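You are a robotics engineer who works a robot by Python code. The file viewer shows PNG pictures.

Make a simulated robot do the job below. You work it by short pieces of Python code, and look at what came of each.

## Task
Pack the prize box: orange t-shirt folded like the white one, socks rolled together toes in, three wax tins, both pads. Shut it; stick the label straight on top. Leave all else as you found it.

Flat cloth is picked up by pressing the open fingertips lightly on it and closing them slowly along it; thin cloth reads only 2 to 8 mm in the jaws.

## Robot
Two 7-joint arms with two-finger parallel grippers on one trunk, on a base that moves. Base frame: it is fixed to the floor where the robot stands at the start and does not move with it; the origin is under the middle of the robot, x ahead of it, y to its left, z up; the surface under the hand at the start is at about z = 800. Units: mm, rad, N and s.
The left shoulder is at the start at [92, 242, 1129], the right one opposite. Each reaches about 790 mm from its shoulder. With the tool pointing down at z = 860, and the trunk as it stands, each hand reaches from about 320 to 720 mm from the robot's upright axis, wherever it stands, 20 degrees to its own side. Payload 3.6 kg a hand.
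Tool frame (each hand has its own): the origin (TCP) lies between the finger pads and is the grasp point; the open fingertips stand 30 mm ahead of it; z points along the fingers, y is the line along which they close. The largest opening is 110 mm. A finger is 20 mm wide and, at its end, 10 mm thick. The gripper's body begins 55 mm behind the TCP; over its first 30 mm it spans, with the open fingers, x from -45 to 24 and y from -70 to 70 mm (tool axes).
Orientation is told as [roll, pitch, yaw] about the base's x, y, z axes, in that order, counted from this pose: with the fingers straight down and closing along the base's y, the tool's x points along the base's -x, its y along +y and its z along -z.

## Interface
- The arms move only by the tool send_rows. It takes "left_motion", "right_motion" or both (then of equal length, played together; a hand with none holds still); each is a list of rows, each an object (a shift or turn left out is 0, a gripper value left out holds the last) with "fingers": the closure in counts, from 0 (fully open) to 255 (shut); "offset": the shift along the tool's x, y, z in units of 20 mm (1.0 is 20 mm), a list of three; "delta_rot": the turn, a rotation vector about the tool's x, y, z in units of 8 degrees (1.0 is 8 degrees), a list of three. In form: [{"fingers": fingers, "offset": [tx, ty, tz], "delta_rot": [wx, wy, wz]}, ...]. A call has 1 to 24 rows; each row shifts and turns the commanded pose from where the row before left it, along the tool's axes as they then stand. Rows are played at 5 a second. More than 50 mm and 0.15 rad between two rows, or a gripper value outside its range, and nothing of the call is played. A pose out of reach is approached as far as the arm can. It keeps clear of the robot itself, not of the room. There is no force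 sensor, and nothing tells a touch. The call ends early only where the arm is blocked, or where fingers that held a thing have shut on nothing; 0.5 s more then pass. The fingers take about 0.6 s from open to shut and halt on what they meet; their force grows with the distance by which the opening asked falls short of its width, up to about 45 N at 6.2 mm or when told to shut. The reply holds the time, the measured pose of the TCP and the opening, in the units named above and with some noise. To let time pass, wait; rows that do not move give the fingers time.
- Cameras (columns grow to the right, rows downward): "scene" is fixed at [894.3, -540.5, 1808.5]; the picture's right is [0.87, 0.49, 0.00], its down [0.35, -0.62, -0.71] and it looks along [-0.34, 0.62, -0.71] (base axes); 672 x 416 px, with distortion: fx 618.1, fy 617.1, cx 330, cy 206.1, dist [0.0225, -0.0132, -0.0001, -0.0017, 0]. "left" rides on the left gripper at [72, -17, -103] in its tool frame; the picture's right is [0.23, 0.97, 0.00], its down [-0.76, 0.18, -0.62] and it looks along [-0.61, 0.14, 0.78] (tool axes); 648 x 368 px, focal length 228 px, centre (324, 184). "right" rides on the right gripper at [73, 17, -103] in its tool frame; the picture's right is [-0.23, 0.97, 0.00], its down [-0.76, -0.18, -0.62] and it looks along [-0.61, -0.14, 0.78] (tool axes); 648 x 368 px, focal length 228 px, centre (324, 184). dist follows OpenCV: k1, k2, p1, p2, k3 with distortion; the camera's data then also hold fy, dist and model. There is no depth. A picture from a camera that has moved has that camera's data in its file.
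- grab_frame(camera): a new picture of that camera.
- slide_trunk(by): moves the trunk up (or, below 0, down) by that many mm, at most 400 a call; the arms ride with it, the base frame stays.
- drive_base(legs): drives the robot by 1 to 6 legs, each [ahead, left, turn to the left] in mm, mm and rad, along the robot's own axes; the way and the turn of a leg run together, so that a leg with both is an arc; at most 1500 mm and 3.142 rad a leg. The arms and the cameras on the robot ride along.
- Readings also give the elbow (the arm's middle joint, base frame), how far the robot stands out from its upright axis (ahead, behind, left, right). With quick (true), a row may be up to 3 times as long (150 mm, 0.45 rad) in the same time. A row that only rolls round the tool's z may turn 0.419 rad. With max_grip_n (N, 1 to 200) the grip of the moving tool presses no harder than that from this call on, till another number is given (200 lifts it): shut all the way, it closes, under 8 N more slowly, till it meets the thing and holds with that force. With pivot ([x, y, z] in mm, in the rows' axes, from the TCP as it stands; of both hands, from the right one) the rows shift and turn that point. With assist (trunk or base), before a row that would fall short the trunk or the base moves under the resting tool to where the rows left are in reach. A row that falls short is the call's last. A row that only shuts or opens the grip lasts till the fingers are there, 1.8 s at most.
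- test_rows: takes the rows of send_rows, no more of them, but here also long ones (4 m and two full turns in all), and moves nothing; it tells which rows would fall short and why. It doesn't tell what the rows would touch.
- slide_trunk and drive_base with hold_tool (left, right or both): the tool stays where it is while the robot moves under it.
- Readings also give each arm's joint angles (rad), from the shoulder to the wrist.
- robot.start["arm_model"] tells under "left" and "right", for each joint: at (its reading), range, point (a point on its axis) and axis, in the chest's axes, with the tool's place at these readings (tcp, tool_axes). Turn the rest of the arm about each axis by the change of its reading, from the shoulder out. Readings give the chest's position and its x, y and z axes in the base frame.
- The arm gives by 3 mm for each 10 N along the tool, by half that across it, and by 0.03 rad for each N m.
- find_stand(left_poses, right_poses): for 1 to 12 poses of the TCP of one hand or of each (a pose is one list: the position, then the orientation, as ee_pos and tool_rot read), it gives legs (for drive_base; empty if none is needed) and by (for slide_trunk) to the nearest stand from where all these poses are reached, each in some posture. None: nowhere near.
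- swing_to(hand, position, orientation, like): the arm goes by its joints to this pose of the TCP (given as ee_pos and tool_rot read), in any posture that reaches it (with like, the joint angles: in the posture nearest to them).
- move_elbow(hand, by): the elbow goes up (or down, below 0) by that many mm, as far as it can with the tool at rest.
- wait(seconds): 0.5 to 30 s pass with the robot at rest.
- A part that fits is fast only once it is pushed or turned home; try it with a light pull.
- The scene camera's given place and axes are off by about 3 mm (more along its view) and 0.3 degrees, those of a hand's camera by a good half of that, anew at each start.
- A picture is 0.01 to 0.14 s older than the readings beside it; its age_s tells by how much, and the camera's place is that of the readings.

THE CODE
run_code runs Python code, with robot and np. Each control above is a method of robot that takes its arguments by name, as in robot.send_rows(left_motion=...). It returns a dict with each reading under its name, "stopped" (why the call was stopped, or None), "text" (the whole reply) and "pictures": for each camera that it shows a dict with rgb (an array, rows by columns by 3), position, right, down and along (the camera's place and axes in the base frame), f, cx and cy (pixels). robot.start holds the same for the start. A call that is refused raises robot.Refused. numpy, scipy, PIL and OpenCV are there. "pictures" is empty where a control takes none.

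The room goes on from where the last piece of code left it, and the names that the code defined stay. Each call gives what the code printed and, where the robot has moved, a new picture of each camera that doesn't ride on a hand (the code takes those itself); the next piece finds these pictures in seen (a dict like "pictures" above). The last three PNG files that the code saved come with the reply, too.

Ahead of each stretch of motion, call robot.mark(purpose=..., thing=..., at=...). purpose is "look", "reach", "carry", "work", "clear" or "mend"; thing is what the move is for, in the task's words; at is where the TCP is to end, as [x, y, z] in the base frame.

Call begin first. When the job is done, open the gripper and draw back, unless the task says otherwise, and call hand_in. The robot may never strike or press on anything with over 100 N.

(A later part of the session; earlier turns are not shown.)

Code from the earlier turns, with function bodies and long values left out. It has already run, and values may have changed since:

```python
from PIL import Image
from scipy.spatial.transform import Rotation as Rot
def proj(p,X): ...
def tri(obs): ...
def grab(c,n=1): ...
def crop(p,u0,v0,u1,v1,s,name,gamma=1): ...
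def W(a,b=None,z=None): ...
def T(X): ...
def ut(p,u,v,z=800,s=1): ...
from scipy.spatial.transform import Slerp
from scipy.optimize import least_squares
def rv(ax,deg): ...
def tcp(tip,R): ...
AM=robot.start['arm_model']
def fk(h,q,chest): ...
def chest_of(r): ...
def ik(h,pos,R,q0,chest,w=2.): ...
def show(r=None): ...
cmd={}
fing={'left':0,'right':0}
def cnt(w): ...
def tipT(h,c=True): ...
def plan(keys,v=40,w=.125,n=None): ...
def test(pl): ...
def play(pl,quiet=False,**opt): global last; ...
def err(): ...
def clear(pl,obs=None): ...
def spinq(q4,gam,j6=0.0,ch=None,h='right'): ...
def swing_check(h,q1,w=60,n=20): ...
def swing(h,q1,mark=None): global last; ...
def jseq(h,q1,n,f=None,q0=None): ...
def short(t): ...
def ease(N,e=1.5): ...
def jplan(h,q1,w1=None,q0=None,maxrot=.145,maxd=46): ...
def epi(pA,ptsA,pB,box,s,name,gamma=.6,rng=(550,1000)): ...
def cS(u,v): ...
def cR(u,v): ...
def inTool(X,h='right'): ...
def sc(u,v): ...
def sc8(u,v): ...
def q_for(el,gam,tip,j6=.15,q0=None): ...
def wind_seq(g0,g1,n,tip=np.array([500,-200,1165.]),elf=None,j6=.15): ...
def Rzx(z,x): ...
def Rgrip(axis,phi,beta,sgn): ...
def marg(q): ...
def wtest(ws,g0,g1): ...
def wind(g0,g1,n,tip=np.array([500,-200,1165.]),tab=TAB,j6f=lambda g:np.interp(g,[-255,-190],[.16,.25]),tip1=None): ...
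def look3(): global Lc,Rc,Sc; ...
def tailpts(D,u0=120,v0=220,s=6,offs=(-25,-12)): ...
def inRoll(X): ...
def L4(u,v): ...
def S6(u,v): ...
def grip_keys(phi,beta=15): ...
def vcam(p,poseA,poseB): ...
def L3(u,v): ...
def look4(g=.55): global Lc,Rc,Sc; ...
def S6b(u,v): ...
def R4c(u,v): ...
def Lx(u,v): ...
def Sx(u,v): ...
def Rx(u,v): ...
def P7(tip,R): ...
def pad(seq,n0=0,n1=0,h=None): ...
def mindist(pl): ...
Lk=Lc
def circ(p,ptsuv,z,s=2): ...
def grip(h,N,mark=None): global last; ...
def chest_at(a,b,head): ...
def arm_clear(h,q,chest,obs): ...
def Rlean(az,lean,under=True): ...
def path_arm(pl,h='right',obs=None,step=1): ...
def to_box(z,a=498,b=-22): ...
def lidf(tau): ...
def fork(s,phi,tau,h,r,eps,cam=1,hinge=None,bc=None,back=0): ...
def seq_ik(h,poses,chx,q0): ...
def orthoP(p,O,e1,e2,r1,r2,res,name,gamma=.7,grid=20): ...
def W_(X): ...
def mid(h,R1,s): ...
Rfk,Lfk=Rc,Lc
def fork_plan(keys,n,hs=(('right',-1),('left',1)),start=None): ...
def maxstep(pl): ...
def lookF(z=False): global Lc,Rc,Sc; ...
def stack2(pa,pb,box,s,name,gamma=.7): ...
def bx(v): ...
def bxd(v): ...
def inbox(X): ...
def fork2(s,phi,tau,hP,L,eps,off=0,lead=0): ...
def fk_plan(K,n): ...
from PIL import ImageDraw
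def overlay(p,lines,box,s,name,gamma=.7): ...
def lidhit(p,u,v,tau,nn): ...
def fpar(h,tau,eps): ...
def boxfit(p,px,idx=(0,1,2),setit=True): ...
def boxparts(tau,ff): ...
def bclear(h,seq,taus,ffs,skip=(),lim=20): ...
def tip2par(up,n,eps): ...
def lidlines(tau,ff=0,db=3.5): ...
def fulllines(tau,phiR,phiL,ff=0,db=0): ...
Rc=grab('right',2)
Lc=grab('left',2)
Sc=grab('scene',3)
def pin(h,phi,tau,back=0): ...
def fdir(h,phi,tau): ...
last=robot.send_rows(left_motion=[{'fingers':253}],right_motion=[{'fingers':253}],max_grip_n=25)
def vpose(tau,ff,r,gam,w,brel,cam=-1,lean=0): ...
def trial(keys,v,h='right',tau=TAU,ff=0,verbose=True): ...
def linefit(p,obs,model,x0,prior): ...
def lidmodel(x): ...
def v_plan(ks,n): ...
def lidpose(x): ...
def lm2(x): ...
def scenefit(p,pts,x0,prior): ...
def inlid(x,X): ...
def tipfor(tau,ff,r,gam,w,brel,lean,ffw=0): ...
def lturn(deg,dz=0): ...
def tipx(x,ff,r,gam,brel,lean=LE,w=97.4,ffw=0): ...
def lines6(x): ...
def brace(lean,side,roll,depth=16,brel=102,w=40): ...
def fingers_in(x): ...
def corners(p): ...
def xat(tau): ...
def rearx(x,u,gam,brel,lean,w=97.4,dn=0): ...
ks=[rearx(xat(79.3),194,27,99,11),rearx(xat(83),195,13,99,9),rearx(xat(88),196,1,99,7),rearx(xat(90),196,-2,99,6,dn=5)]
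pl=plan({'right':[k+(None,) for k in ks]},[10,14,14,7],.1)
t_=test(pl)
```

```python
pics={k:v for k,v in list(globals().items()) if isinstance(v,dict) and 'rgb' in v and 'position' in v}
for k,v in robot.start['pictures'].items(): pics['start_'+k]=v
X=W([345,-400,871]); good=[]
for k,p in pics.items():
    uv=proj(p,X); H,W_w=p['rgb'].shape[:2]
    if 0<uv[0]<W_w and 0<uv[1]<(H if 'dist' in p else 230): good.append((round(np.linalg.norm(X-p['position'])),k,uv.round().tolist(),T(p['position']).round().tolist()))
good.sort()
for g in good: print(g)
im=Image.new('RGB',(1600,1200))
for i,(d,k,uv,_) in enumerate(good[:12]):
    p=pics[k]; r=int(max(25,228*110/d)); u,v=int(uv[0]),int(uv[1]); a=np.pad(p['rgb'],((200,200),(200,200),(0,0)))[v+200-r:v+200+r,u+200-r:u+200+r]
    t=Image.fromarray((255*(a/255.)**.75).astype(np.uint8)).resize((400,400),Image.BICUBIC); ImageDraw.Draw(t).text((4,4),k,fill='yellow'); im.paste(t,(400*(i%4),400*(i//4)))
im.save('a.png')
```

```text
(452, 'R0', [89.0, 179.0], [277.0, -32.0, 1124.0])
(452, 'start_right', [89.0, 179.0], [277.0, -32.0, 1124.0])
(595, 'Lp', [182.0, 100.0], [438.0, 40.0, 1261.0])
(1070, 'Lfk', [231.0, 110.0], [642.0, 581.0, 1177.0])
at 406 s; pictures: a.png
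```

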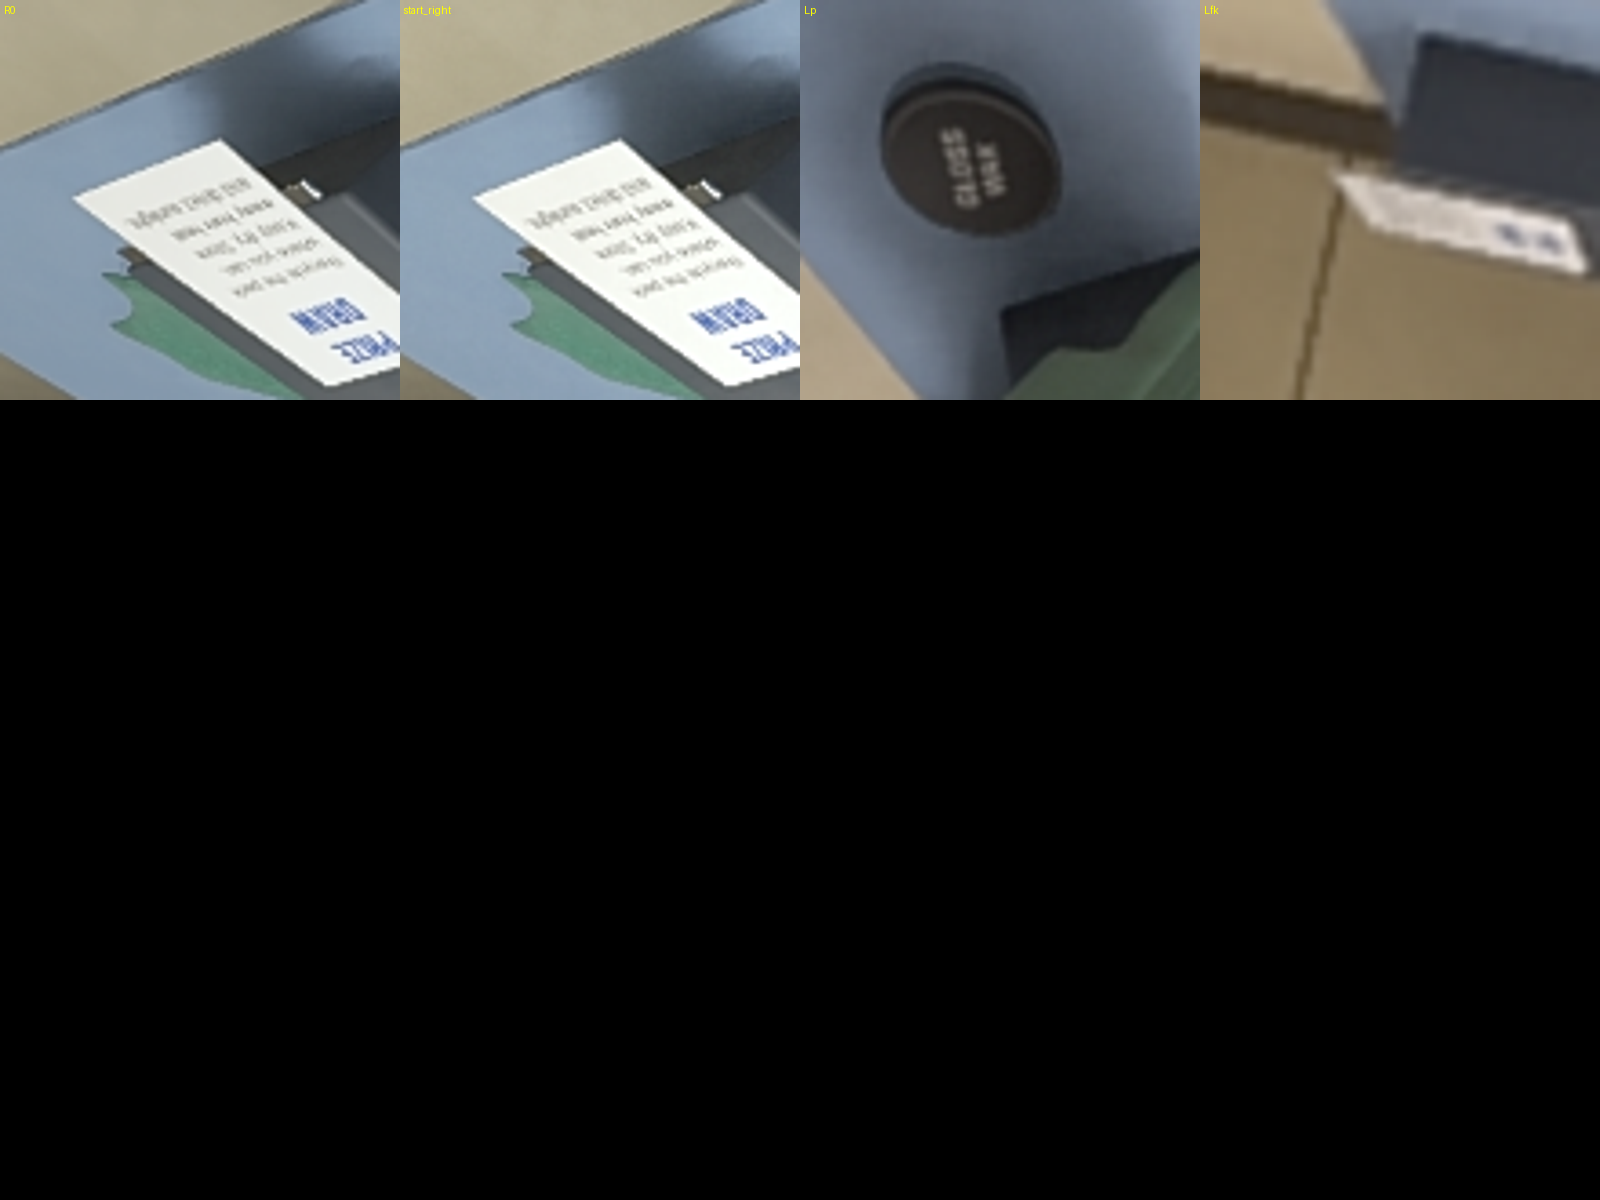

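```python
Rs0=robot.start['pictures']['right']
crop(Rs0,30,140,210,270,7,'a.png',.75)
crop(Lfk,210,75,290,135,14,'b.png',.7)
```

```text
at 406 s; pictures: a.png, b.png
```

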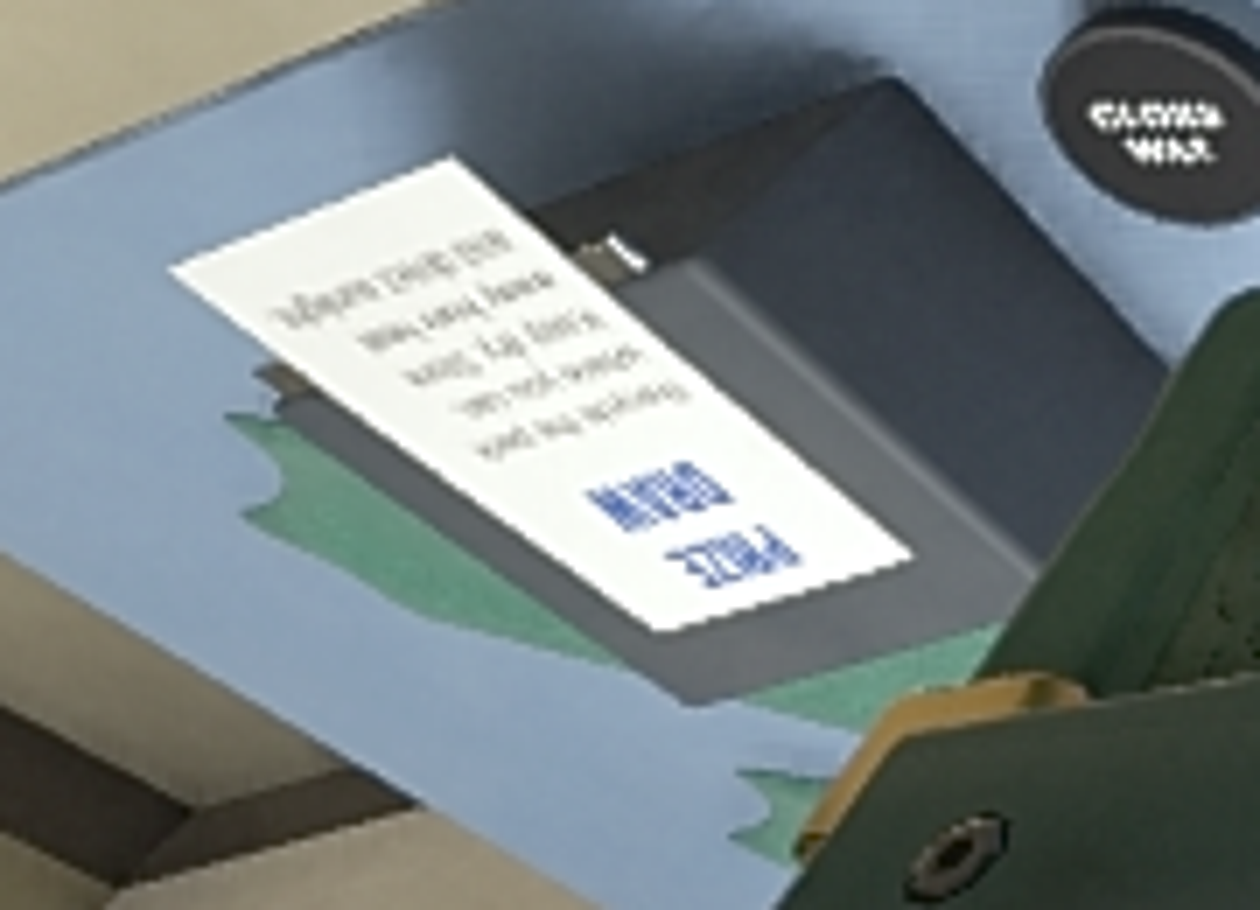

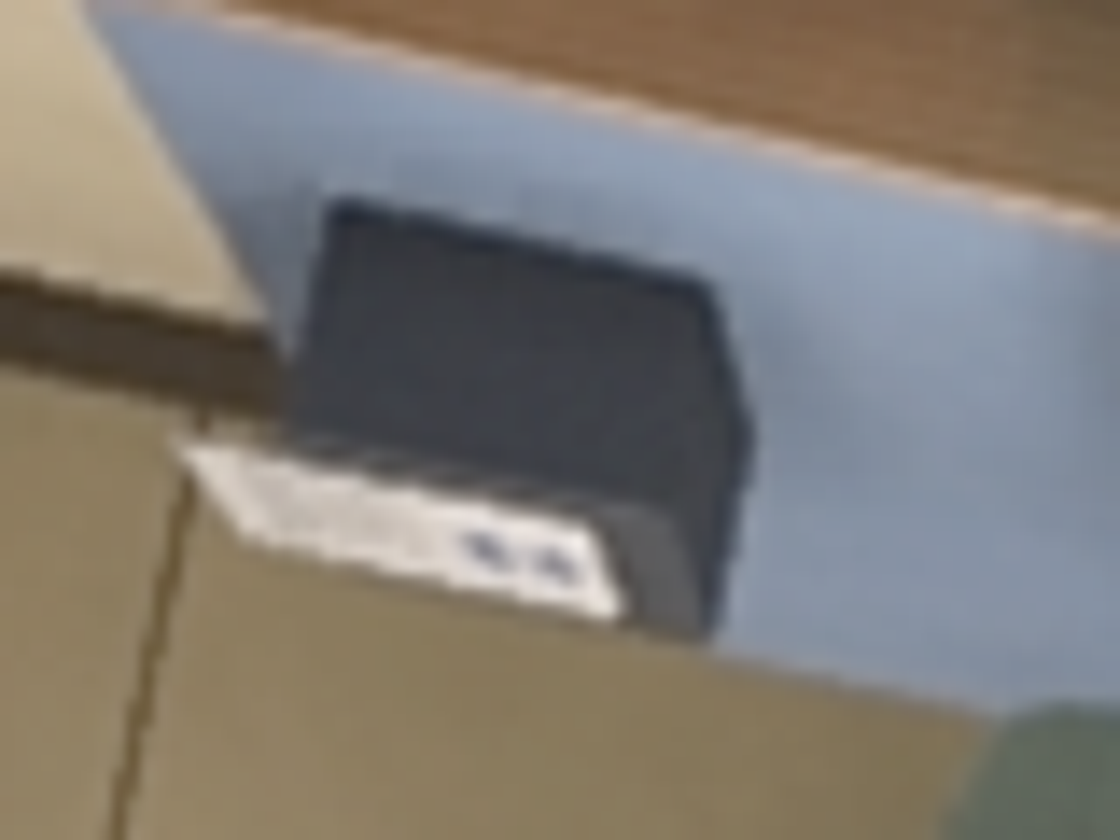

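```python
U=lambda u,v,z: ut(Rs0,30+u/7-.5,140+v/7-.5,z).round(1)
print('bottom',U(885,73,800.7))
for z in (866,869,872,875): print(z,'top',U(697,257,z))
for z in (870,874):
    print(z,[U(*uv,z).tolist() for uv in ((452,155),(165,268),(660,632),(915,556))],'bar',[U(*uv,z-1).tolist() for uv in ((615,235),(647,268),(255,372),(277,398))],'back right',U(690,706,z))
for uv,uv2 in (((452,155),(175,447)),((915,556),(588,522)),((660,632),(625,618)),((165,268),(248,543))):
    X,r=tri([(Rs0,30+uv[0]/7-.5,140+uv[1]/7-.5,1),(Lfk,210+uv2[0]/14-.5,75+uv2[1]/14-.5,1)]); print(T(X).round(1),r.round(1))
```

```text
bottom [ 358.9 -347.1  800.7]
866 top [ 362.  -350.5  866. ]
869 top [ 361.  -346.8  869. ]
872 top [ 360.  -343.1  872. ]
875 top [ 359.  -339.4  875. ]
870 [[327.0, -368.3, 870.0], [326.6, -445.2, 870.0], [441.9, -447.3, 870.0], [442.4, -370.5, 870.0]] bar [[351.5, -357.2, 869.0], [359.6, -358.3, 869.0], [351.7, -457.2, 869.0], [358.3, -460.1, 869.0]] back right [ 465.5 -464.3  870. ]
874 [[326.2, -363.0, 874.0], [325.8, -438.6, 874.0], [439.3, -440.8, 874.0], [439.8, -365.2, 874.0]] bar [[350.3, -352.1, 873.0], [358.3, -353.1, 873.0], [350.5, -450.6, 873.0], [357.0, -453.4, 873.0]] back right [ 462.6 -457.5  874. ]
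[ 324.8 -356.5  878.1] [0.7 0.2]
[ 437.8 -362.7  873.1] [1.7 0.7]
[ 437.3 -436.8  875.2] [0.8 0.3]
[ 324.9 -432.2  877.8] [0.2 0. ]
at 406 s; pictures: none, as the robot has not moved
```

```python
chx=chest_of(last)
def Rlab(pitch,cam,yaw=0):
    p=np.radians(pitch); M=rv([0,0,1],yaw); return Rzx(M@[np.cos(p),0,-np.sin(p)],M@[0,cam,0.])
rng=np.random.default_rng(0); lo,hi=np.array(AM['right']['range']).T
for cam in (-1,1):
    poses=[(np.array(t,float),Rlab(p,cam)) for t,p in (((290,-400,876),0),((345,-400,874),0),((320,-400,910),0),((380,-200,950),10),((440,0,950),20),((474,143,917),25))]
    seen_=[]
    for k in range(14):
        q,e=ik('right',tcp(*poses[1]),poses[1][1],np.r_[[.3,.8,-1,1],rng.uniform(lo[4:],hi[4:])],chx,w=.3)
        key=(np.sign(q[5]),round(q[4]/2),round(q[6]/2))
        if e<2 and key not in seen_:
            seen_.append(key); r=seq_ik('right',poses,chx,q); print(cam,r[:3],r[3][1].round(2).tolist(),r[3][-1].round(2).tolist())
```

```text
-1 (0, np.float64(0.01), np.int64(2)) [-0.39, 0.86, -0.6, 0.93, 0.5, 1.51, -1.85] [-0.4, -0.36, -0.47, 1.65, -1.29, -0.55, -0.38]
-1 (1, np.float64(0.01), np.int64(2)) [-0.49, 0.66, -0.09, 0.93, -2.33, -1.33, 2.29] [-0.42, -0.39, -0.45, 1.65, -1.32, -0.51, -0.4]
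-1 (32, np.float64(0.01), np.int64(3)) [0.09, 0.99, -1.66, 0.93, 0.99, 1.95, -2.14] [1.18, -0.17, -2.47, 1.65, 2.51, 2.18, -2.99]
-1 (0, np.float64(0.17), np.int64(3)) [0.38, 0.92, -2.3, 0.93, -0.32, -2.24, 2.49] [0.74, 0.15, -1.91, 1.65, 0.22, -2.03, 1.01]
-1 (1, np.float64(0.01), np.int64(2)) [-0.32, 0.25, 0.8, 0.93, -1.12, 1.41, -1.11] [-0.42, -0.39, -0.45, 1.65, -1.32, -0.51, -0.4]
-1 (15, np.float64(0.01), np.int64(7)) [-0.26, 0.2, 0.94, 0.93, 2.68, -1.48, 2.92] [-0.42, -0.39, -0.45, 1.65, 1.56, 0.51, 2.48]
1 (0, np.float64(0.46), np.int64(4)) [0.12, 0.99, -1.73, 0.93, -0.84, -1.97, -0.85] [0.51, 0.2, -1.64, 1.65, -0.1, -1.84, -2.44]
1 (0, np.float64(0.01), np.int64(2)) [-0.24, 0.19, 0.99, 0.93, 2.64, -1.51, -0.19] [-0.41, -0.37, -0.46, 1.65, -1.3, -0.54, 2.75]
1 (15, np.float64(0.01), np.int64(2)) [-0.3, 0.23, 0.86, 0.93, -1.2, 1.44, 2.04] [-0.42, -0.39, -0.45, 1.65, -1.32, -0.51, 2.74]
1 (0, np.float64(0.41), np.int64(7)) [-0.04, 0.99, -1.41, 0.93, -1.08, -1.84, -0.92] [0.38, 0.2, -1.49, 1.65, -0.26, -1.72, -2.59]
1 (0, np.float64(0.36), np.int64(2)) [-0.44, 0.8, -0.42, 0.93, 0.37, 1.44, 1.37] [-0.15, -0.04, -0.84, 1.65, 1.67, 1.06, -0.63]
at 406 s; pictures: none, as the robot has not moved
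```

```python
OBS3={'box':([364,-80,800],[662,366,880]),'disp':([350,-462,800],[468,-344,876]),'label':([324,-440,870],[352,-360,878])}
h='right'; q0=np.array(last[h+'_joint angles'])
qg,e=ik(h,tcp(np.array([295,-400,890.]),Rlab(8,1)),Rlab(8,1),np.array([0.12,0.99,-1.73,0.93,-0.84,-1.97,-0.85]),chx,w=1.); print(qg.round(2),e)
for s in np.linspace(0,1,9):
    P_,R_,_=fk(h,q0+s*(qg-q0),chx); print(round(s,2),T(P_+30*R_[:,2]).round(),'z',np.round(T(R_[:,2]),2).tolist(),'x',np.round(T(R_[:,0]),2).tolist())
```

```text
[ 0.1  1.2 -1.8  1.2 -0.8 -1.9 -1. ] 0.004461645555800171
0.0 [416. 249. 883.] z [-0.03, 0.1, -0.99] x [0.0, -0.99, -0.1]
0.12 [462. 150. 822.] z [0.14, -0.05, -0.99] x [0.17, -0.98, 0.07]
0.25 [484.  35. 774.] z [0.3, -0.24, -0.92] x [0.31, -0.89, 0.33]
0.38 [482. -85. 748.] z [0.44, -0.43, -0.79] x [0.44, -0.66, 0.6]
0.5 [ 462. -196.  747.] z [0.57, -0.55, -0.61] x [0.54, -0.31, 0.78]
0.62 [ 430. -287.  769.] z [0.71, -0.58, -0.41] x [0.58, 0.14, 0.8]
0.75 [ 392. -351.  805.] z [0.84, -0.49, -0.23] x [0.51, 0.57, 0.64]
0.88 [ 347. -387.  848.] z [0.95, -0.29, -0.14] x [0.32, 0.89, 0.34]
1.0 [ 295. -400.  890.] z [0.99, 0.0, -0.14] x [-0.0, 1.0, -0.0]
at 406 s; pictures: none, as the robot has not moved
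```

```python
Rs=lambda s: fk('right',q0+s*(qg-q0),chx)[1]
t0=tipT('right'); tl=tipT('left'); RL0=cmd['left'][1]
Rpress=Rzx([np.sin(np.radians(3)),0,-1],[-1,0,0])
keys={'right':[(t0+[0,-12,35],cmd['right'][1],90),(np.array([420,60,950.]),Rs(.2),70),(np.array([385,-160,955.]),Rs(.48),45),(np.array([320,-330,945.]),Rs(.72),34)],
      'left':[(tl+[6,0,30],RL0,58),(tl+[-8,0,62],RL0,50),(np.array([620,215,950.]),Slerp([0,1],Rot.from_matrix([RL0,Rpress]))(.6).as_matrix(),42),(np.array([575,175,965.]),Rpress,40)]}
pl=plan(keys,[30,45,45,45],.14); t_=test(pl); print(len(pl['right']),short(t_)); clear(pl,OBS3); print(mindist(pl))
r=seq_ik('right',[(T(p+30*R[:,2]),R) for p,R,f in pl['right']],chx,q0); print(r[:3],r[3][-1].round(2)); print(path_arm(pl,'right',list(OBS3.values()),3))
p,R_,_=pl['right'][-1]; c=p+R_@[73,17,-103]; pp=dict(position=c,right=R_@[-.23,.97,0],down=R_@[-.76,-.18,-.62],along=R_@[-.61,-.14,.78],f=228,cx=324,cy=184)
print([proj(pp,W(x)).round().tolist() for x in ([326,-362,875],[326,-438,875],[440,-362,873],[440,-438,873])])
```

```text
21 OK
 clear right {'fing-box': (14, 0)}
 clear left {'fing-box': (2, 0)}
(60, 0)
(0, np.float64(0.07), np.int64(3)) [ 0.8  1.2 -2.4  2.   0.2 -2.5 -0.3]
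[101, 141, 148, 136, 122, 137, 146, 134]
[[313.0, 186.0], [367.0, 180.0], [279.0, 100.0], [331.0, 107.0]]
at 406 s; pictures: scene
```

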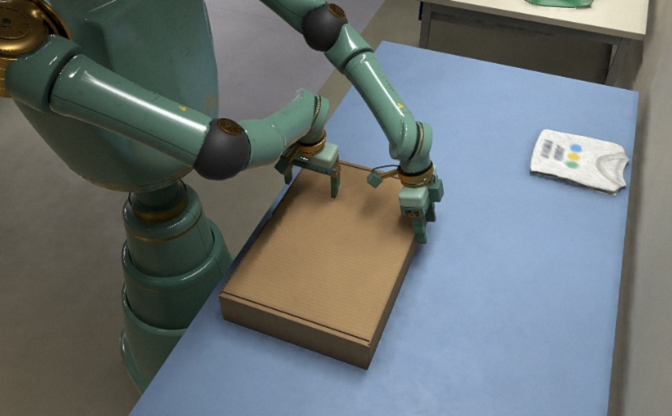

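```python
keys['right'][-1]=(np.array([292,-362,935.]),Rs(.78),34); keys['right'][2]=(np.array([375,-170,955.]),Rs(.5),45)
keys['left'][2]=(np.array([630,228,948.]),keys['left'][2][1],42); keys['left'][3]=(np.array([590,205,960.]),Rpress,40)
pl=plan(keys,[30,45,45,45],.14); t_=test(pl); print(len(pl['right']),short(t_)); clear(pl,OBS3)
p,R_,_=pl['right'][-1]; c=p+R_@[73,17,-103]; pp=dict(position=c,right=R_@[-.23,.97,0],down=R_@[-.76,-.18,-.62],along=R_@[-.61,-.14,.78],f=228,cx=324,cy=184)
print([proj(pp,W(x)).round().tolist() for x in ([326,-362,875],[326,-438,875],[440,-362,873],[440,-438,873])])
if 'every row is in reach' in t_:
    robot.mark(purpose='reach',thing='label',at=[round(float(x),1) for x in pl['right'][-1][0]])
    play(pl); lookF(); R1=Rc
    crop(Sc,190,130,450,380,4,'S.png',.7)
```

```text
23 OK
 clear right {'fing-box': (13, 0)}
 clear left {'fing-box': (2, 0)}
[[272.0, 154.0], [333.0, 168.0], [257.0, 69.0], [311.0, 95.0]]
rows 23
stopped: None t 413.2
left tipT [589.7 204.6 960.1] zT [0.052, -0.004, -0.999] yT [0.0, 1.0, -0.0] w 40.8 q [1.2, 0.27, -1.49, 1.28, 1.66, -1.67, 1.54] elb [ 406.9  433.3 1232. ]
right tipT [ 292.4 -362.   935.8] zT [0.868, -0.453, -0.202] yT [-0.13, -0.6, 0.79] w 34.0 q [-0.12, 1.28, -1.45, 1.86, -0.42, -2.05, -0.75] elb [ 109.3 -396.1 1236.9]
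base [ 87.4 135.9] 0.03 chest [ 104.4  135.9 1354.1] [-468.0, 295.0]
 err left [-0.3 -0.4  0.1] [-0.004, 0.0, -0.002]
 err right [ 0.4 -0.   0.8] [0.002, -0.001, -0.004]
at 413 s; pictures: scene, R.png, L.png, S.png
```

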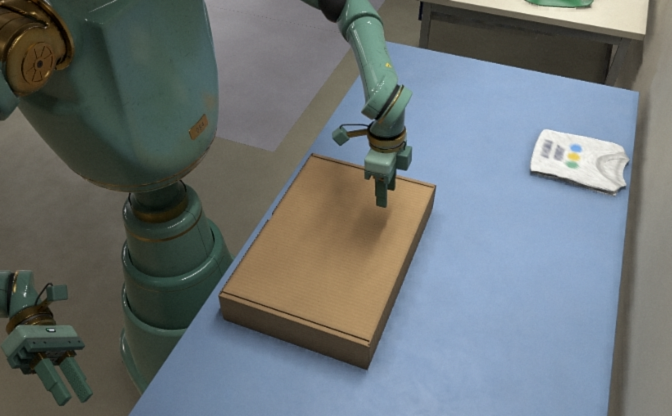

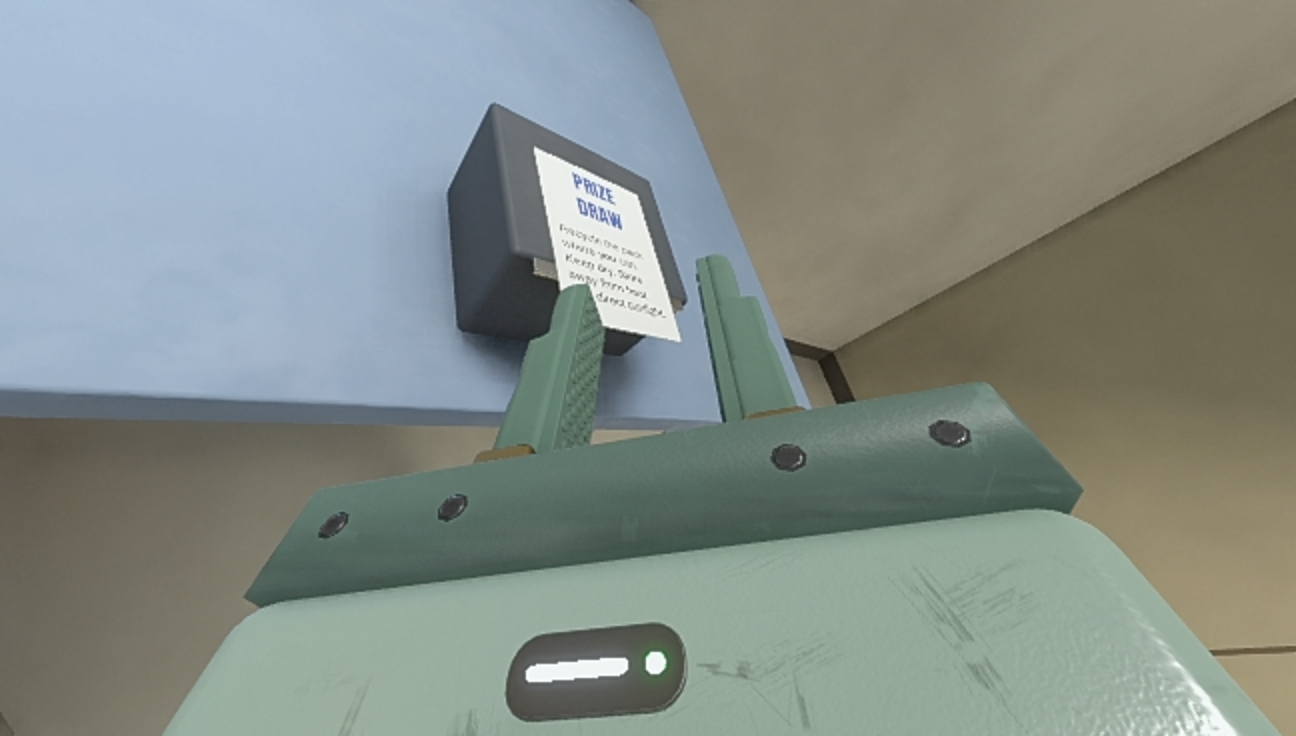

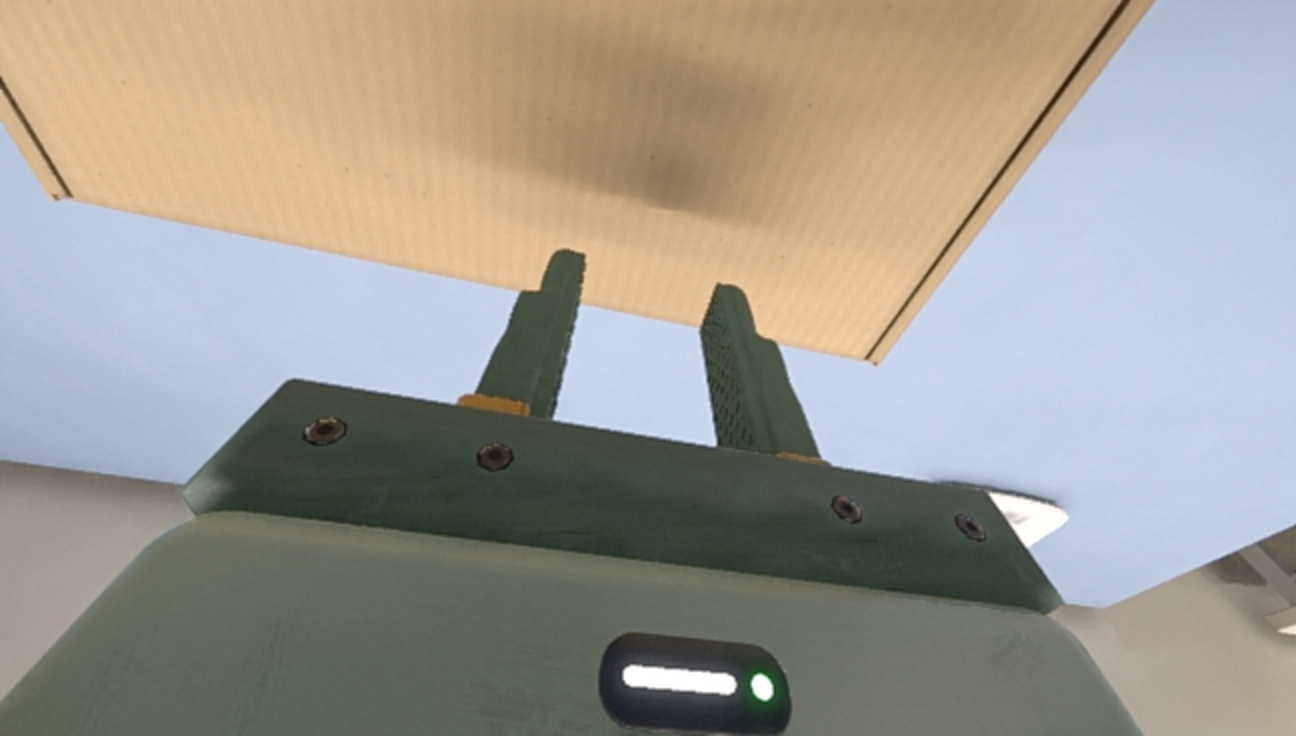

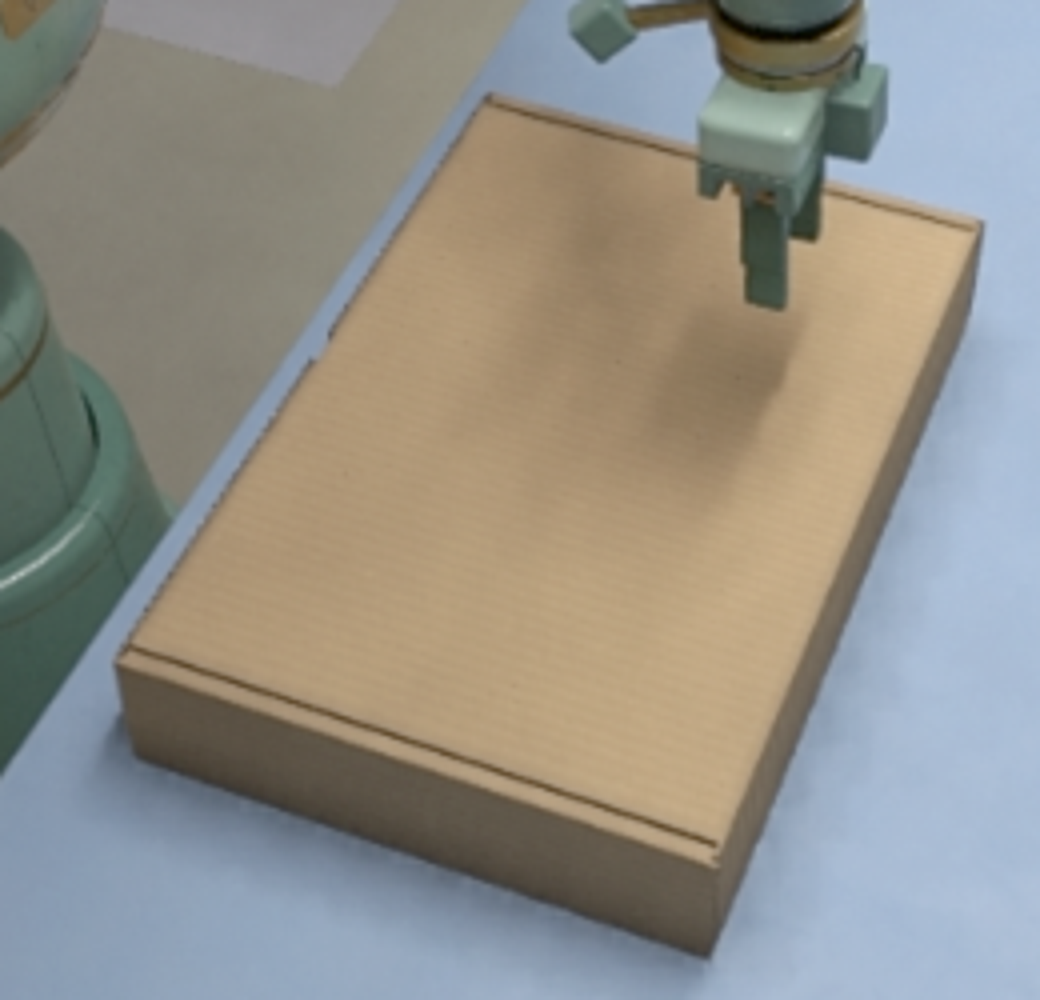

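```python
Sclosed=Sc; Lclosed=Lc
crop(R1,240,50,360,185,8,'a.png',.9)
```

```text
at 413 s; pictures: a.png
```

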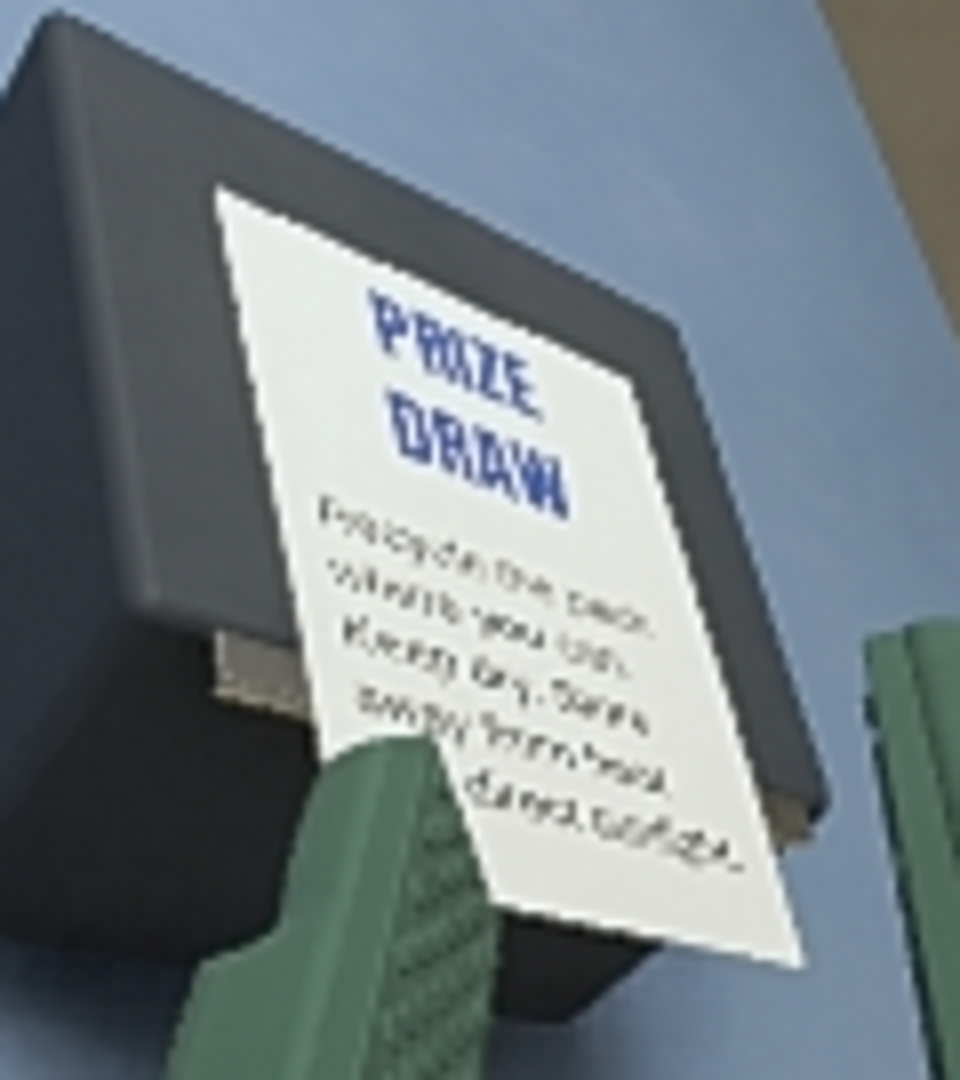

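```python
for nm,uv,uv2 in (('back left',(915,556),(215,183)),('back right',(660,632),(630,378)),('front right',(165,268),(806,968)),('bar left',(615,235),(215,694)),('bar right',(255,372),(815,835))):
    X,r=tri([(Rs0,30+uv[0]/7-.5,140+uv[1]/7-.5,1),(R1,240+uv2[0]/8-.5,50+uv2[1]/8-.5,1)]); print(nm,T(X).round(1),r.round(1))
for z in (870,873,876):
    print(z,[ut(R1,240+u/8-.5,50+v/8-.5,z).round(1).tolist()[:2] for u,v in ((215,183),(630,378),(806,968),(500,906),(322,755))],'bar',[ut(R1,240+u/8-.5,50+v/8-.5,z).round(1).tolist()[:2] for u,v in ((215,694),(815,835))])
```

```text
back left [ 444.6 -374.9  868.8] [1.1 1.5]
back right [ 443.7 -452.1  870. ] [1.7 1.9]
front right [ 328.3 -455.4  866.7] [2.1 2.2]
bar left [ 353.6 -365.2  863.8] [0.7 1. ]
bar right [ 353.4 -465.1  867.9] [2.5 2.5]
870 [[445.4, -375.9], [447.6, -456.1], [328.1, -455.1], [327.1, -398.6], [343.9, -375.6]] bar [[348.9, -362.0], [354.6, -467.2]]
873 [[440.7, -373.6], [442.7, -452.1], [325.6, -451.2], [324.7, -395.8], [341.2, -373.4]] bar [[346.0, -360.0], [351.6, -463.1]]
876 [[435.9, -371.3], [437.9, -448.2], [323.2, -447.3], [322.3, -393.1], [338.5, -371.1]] bar [[343.2, -358.0], [348.7, -459.0]]
at 413 s; pictures: none, as the robot has not moved
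```

```python
Rp=Rlab(0,1)
keys={'right':[(np.array([285,-395,900.]),Slerp([0,1],Rot.from_matrix([cmd['right'][1],Rp]))(.62).as_matrix(),30),(np.array([303,-409,875.]),Rp,28)]}
pl=plan(keys,35,.13); t_=test(pl); print(len(pl['right']),short(t_)); clear(pl,OBS3)
if 'every row is in reach' in t_:
    robot.mark(purpose='reach',thing='label',at=[round(float(x),1) for x in pl['right'][-1][0]])
    play(pl); R2=grab('right',2); crop(R2,170,0,480,240,4,'R.png',.8)
```

```text
9 OK
 clear right {'fing-label': (23, 8)}
rows 9
stopped: None t 415.6
left tipT [589.8 204.6 960.1] zT [0.052, -0.004, -0.999] yT [0.0, 1.0, -0.0] w 40.8 q [1.2, 0.27, -1.49, 1.28, 1.66, -1.67, 1.54] elb [ 406.9  433.3 1232. ]
right tipT [ 303.3 -409.2  875.8] zT [1.0, -0.002, 0.005] yT [-0.01, 0.0, 1.0] w 28.2 q [-0.03, 0.99, -1.6, 0.88, -0.85, -2.05, -0.78] elb [ 108.8 -349.6 1156.9]
base [ 87.4 135.9] 0.03 chest [ 104.5  135.9 1354.1] [-468.0, 295.0]
 err left [-0.2 -0.4  0.1] [-0.004, 0.0, -0.002]
 err right [ 0.3 -0.2  0.8] [-0.001, -0.005, -0.002]
at 416 s; pictures: scene, R.png
```

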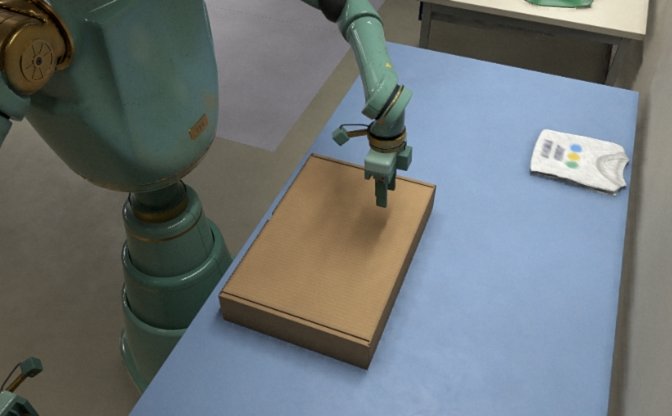

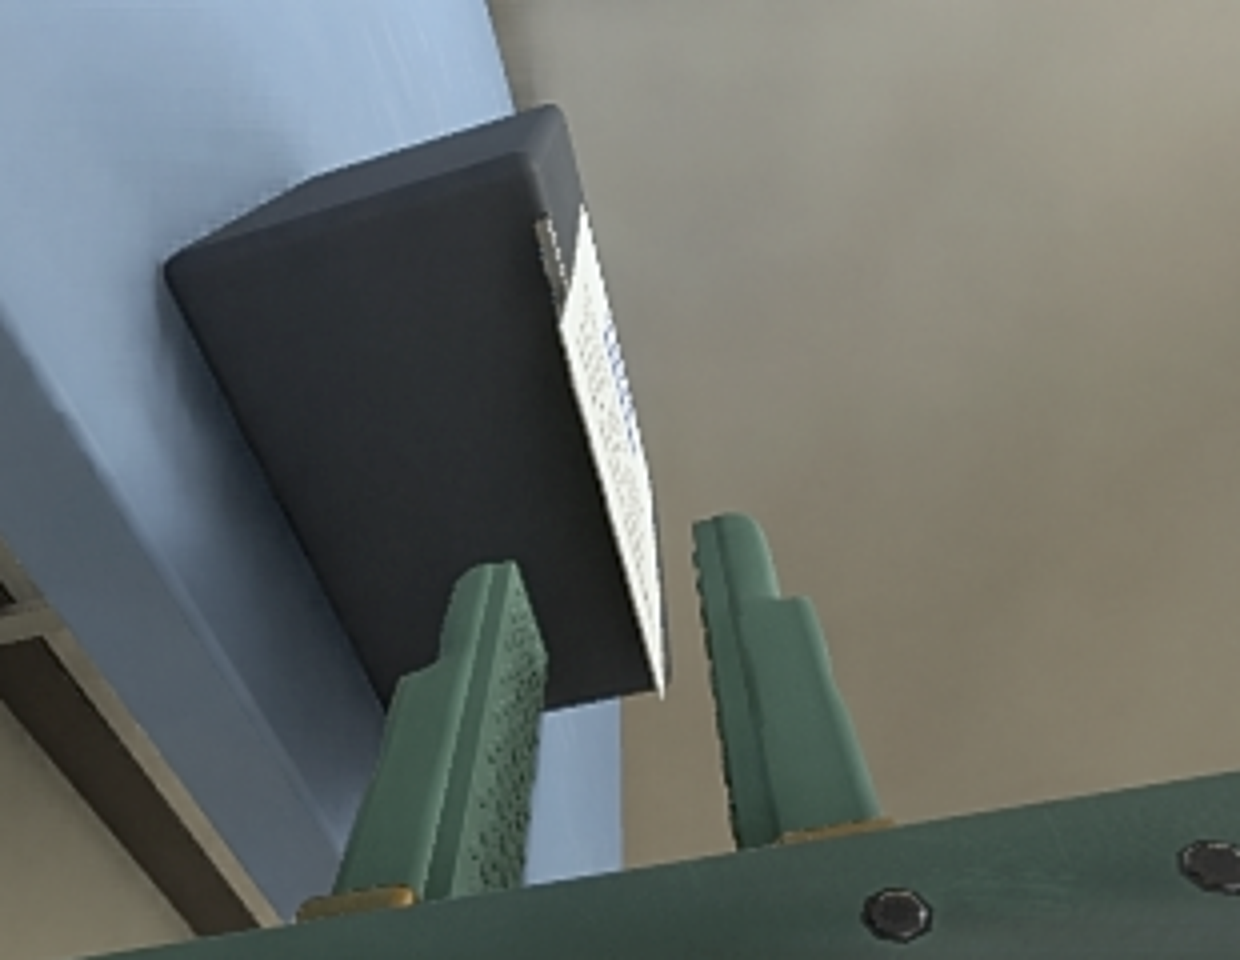

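```python
o2=lambda u,v:(R2,170+u/4-.5,v/4-.5,1); o1=lambda u,v:(R1,240+u/8-.5,50+v/8-.5,1)
for nm,a,b in (('back left',(215,183),(584,204)),('back right',(630,378),(652,480)),('front right',(806,968),(663,700)),('bar left',(215,694),(537,224))):
    X,r=tri([o1(*a),o2(*b)]); print(nm,T(X).round(1),r.round(1))
def pnp(p,pts3,uvs,x0,prior):
    def f(x):
        M=rv([0,0,1],x[3])@rv([0,1,0],x[4]); X=np.array(pts3)@M.T+x[:3]
        return np.r_[np.concatenate([proj(p,W(q))-uv for q,uv in zip(X,np.array(uvs))]),(x-np.array(x0))/np.array(prior)*.3]
    s=least_squares(f,x0); return s.x.round(1),s.fun.round(1)
uv=[(170+u/4-.5,v/4-.5) for u,v in ((560,327),(663,700),(652,480),(584,204))]
print(pnp(R2,[[0,38,0],[0,-38,0],[114,-38,0],[114,38,0]],uv,[324,-409,875,0,0],[5,5,5,1,2]))
print(T(R2['position']))
```

```text
back left [ 437.4 -372.   875.1] [0. 0.]
back right [ 436.6 -447.4  876.8] [0.1 0.2]
front right [ 323.5 -447.5  875.7] [0.2 0.2]
bar left [ 347.  -360.8  872. ] [0.1 0.2]
(array([ 324.8, -410.5,  874.5,    0.1,   -0.6]), array([ 0.8, -0.2, -1. ,  0.3, -0.9,  0. ,  0.7, -0.1,  0. , -0.1, -0. ,
        0. , -0.1]))
[ 170.6 -335.9  891.4]
at 416 s; pictures: none, as the robot has not moved
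```

```python
pl=plan({'right':[(np.array([343.2,-409.5,874.8]),Rp,16)]},16); print(len(pl['right']),short(test(pl)))
robot.mark(purpose='reach',thing='label',at=[round(float(x),1) for x in pl['right'][-1][0]])
play(pl,quiet=True)
last=robot.send_rows(right_motion=[{'fingers':255}],max_grip_n=25); fing['right']=255
show(); err(); R3=grab('right',2); crop(R3,170,0,480,240,4,'R.png',.8)
```

```text
5 OK
stopped: None t 418.1
left tipT [589.7 204.9 960.1] zT [0.052, -0.004, -0.999] yT [0.0, 1.0, -0.0] w 40.8 q [1.2, 0.27, -1.49, 1.28, 1.66, -1.67, 1.54] elb [ 406.9  433.3 1232. ]
right tipT [ 343.5 -410.1  877.1] zT [1.0, 0.0, 0.004] yT [-0.0, 0.01, 1.0] w 0.3 q [0.07, 1.0, -1.63, 0.9, -0.9, -1.94, -0.84] elb [ 127.6 -351.8 1160.1]
base [ 87.4 135.9] 0.03 chest [ 104.2  136.4 1354.1] [-468.0, 295.0]
 err left [-0.3 -0.1  0.1] [-0.004, 0.0, -0.002]
 err right [ 0.3 -0.6  2.3] [-0.009, -0.004, 0.0]
at 418 s; pictures: scene, R.png
```

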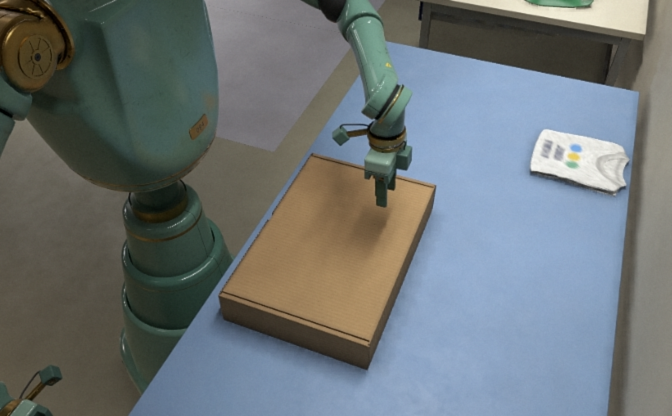

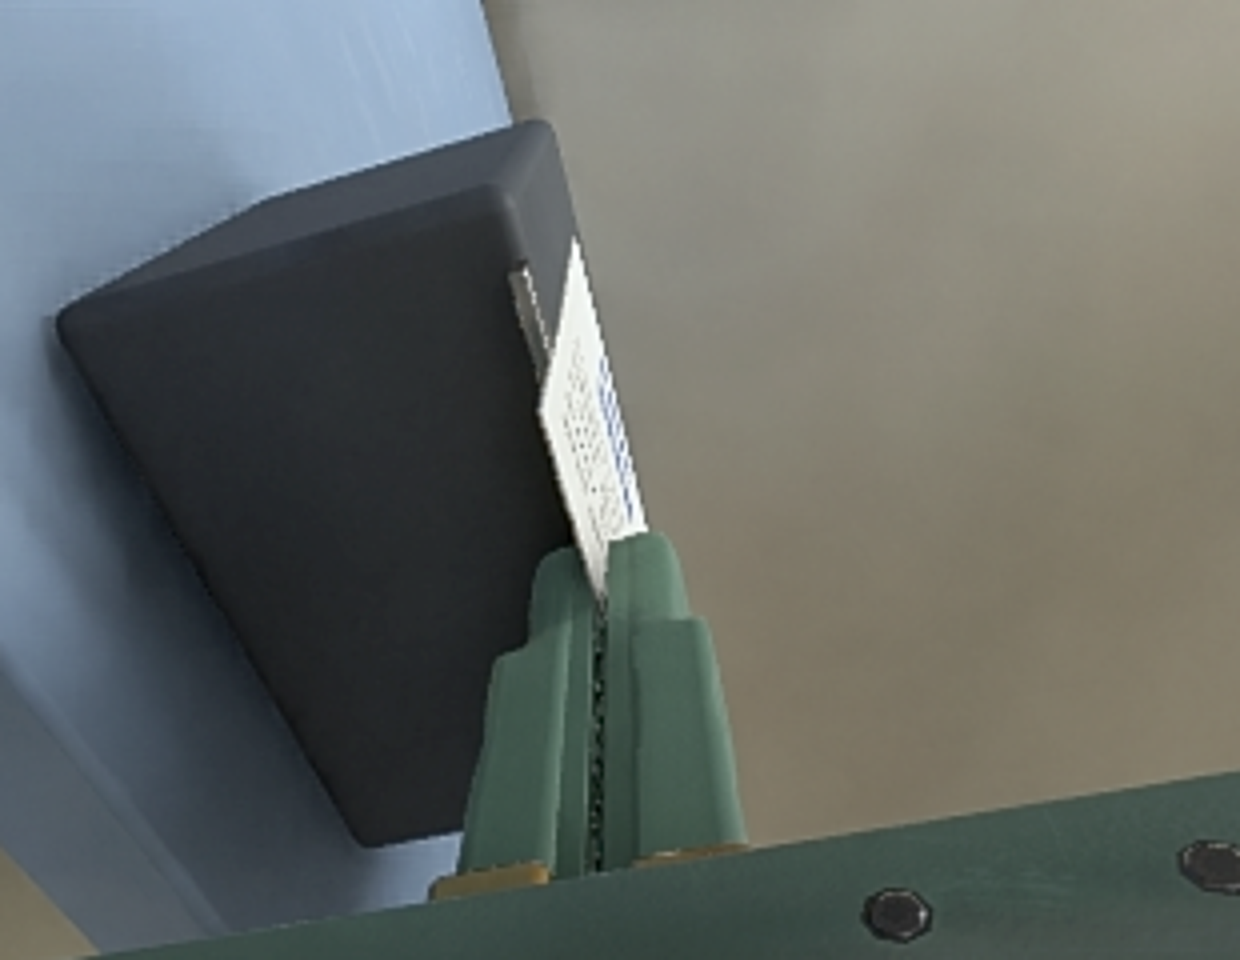

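```python
def peel(deg,extra=(0,0,0)):
    a=np.radians(deg); return np.array([437-93.8*np.cos(a),-409.5,876.3+93.8*np.sin(a)])+extra,Rlab(deg,1)
pl=plan({'right':[peel(9,(-2,0,1))+(None,)]},6,.05); print(len(pl['right']),short(test(pl)))
robot.mark(purpose='work',thing='label',at=[round(float(x),1) for x in pl['right'][-1][0]])
play(pl); R4=grab('right',2)
D=[[357,-350,800.7],[357,-350,874],[357,-466,874],[357,-466,800.7],[357,-350,800.7]]
overlay(R3,[(D,'red')],(170,0,480,240),3,'a.png',.8); overlay(R4,[(D,'red')],(170,0,480,240),3,'b.png',.8)
```

```text
6 OK
rows 6
stopped: None t 419.8
left tipT [589.8 204.5 960.1] zT [0.052, -0.004, -0.999] yT [0.0, 1.0, -0.0] w 40.8 q [1.2, 0.27, -1.49, 1.28, 1.66, -1.67, 1.53] elb [ 407.   433.1 1232.9]
right tipT [ 342.7 -409.5  892.6] zT [0.987, 0.001, -0.158] yT [0.16, -0.0, 0.99] w 0.3 q [0.2, 1.2, -1.8, 1.23, -0.94, -1.77, -1.04] elb [ 139.5 -386.6 1215.9]
base [ 87.4 135.9] 0.03 chest [ 104.4  135.9 1354.9] [-468.0, 295.0]
 err left [-0.2 -0.5  0.1] [-0.004, 0.0, -0.002]
 err right [ 0.3 -0.   0.6] [0.005, 0.002, 0.0]
at 420 s; pictures: scene, a.png, b.png
```

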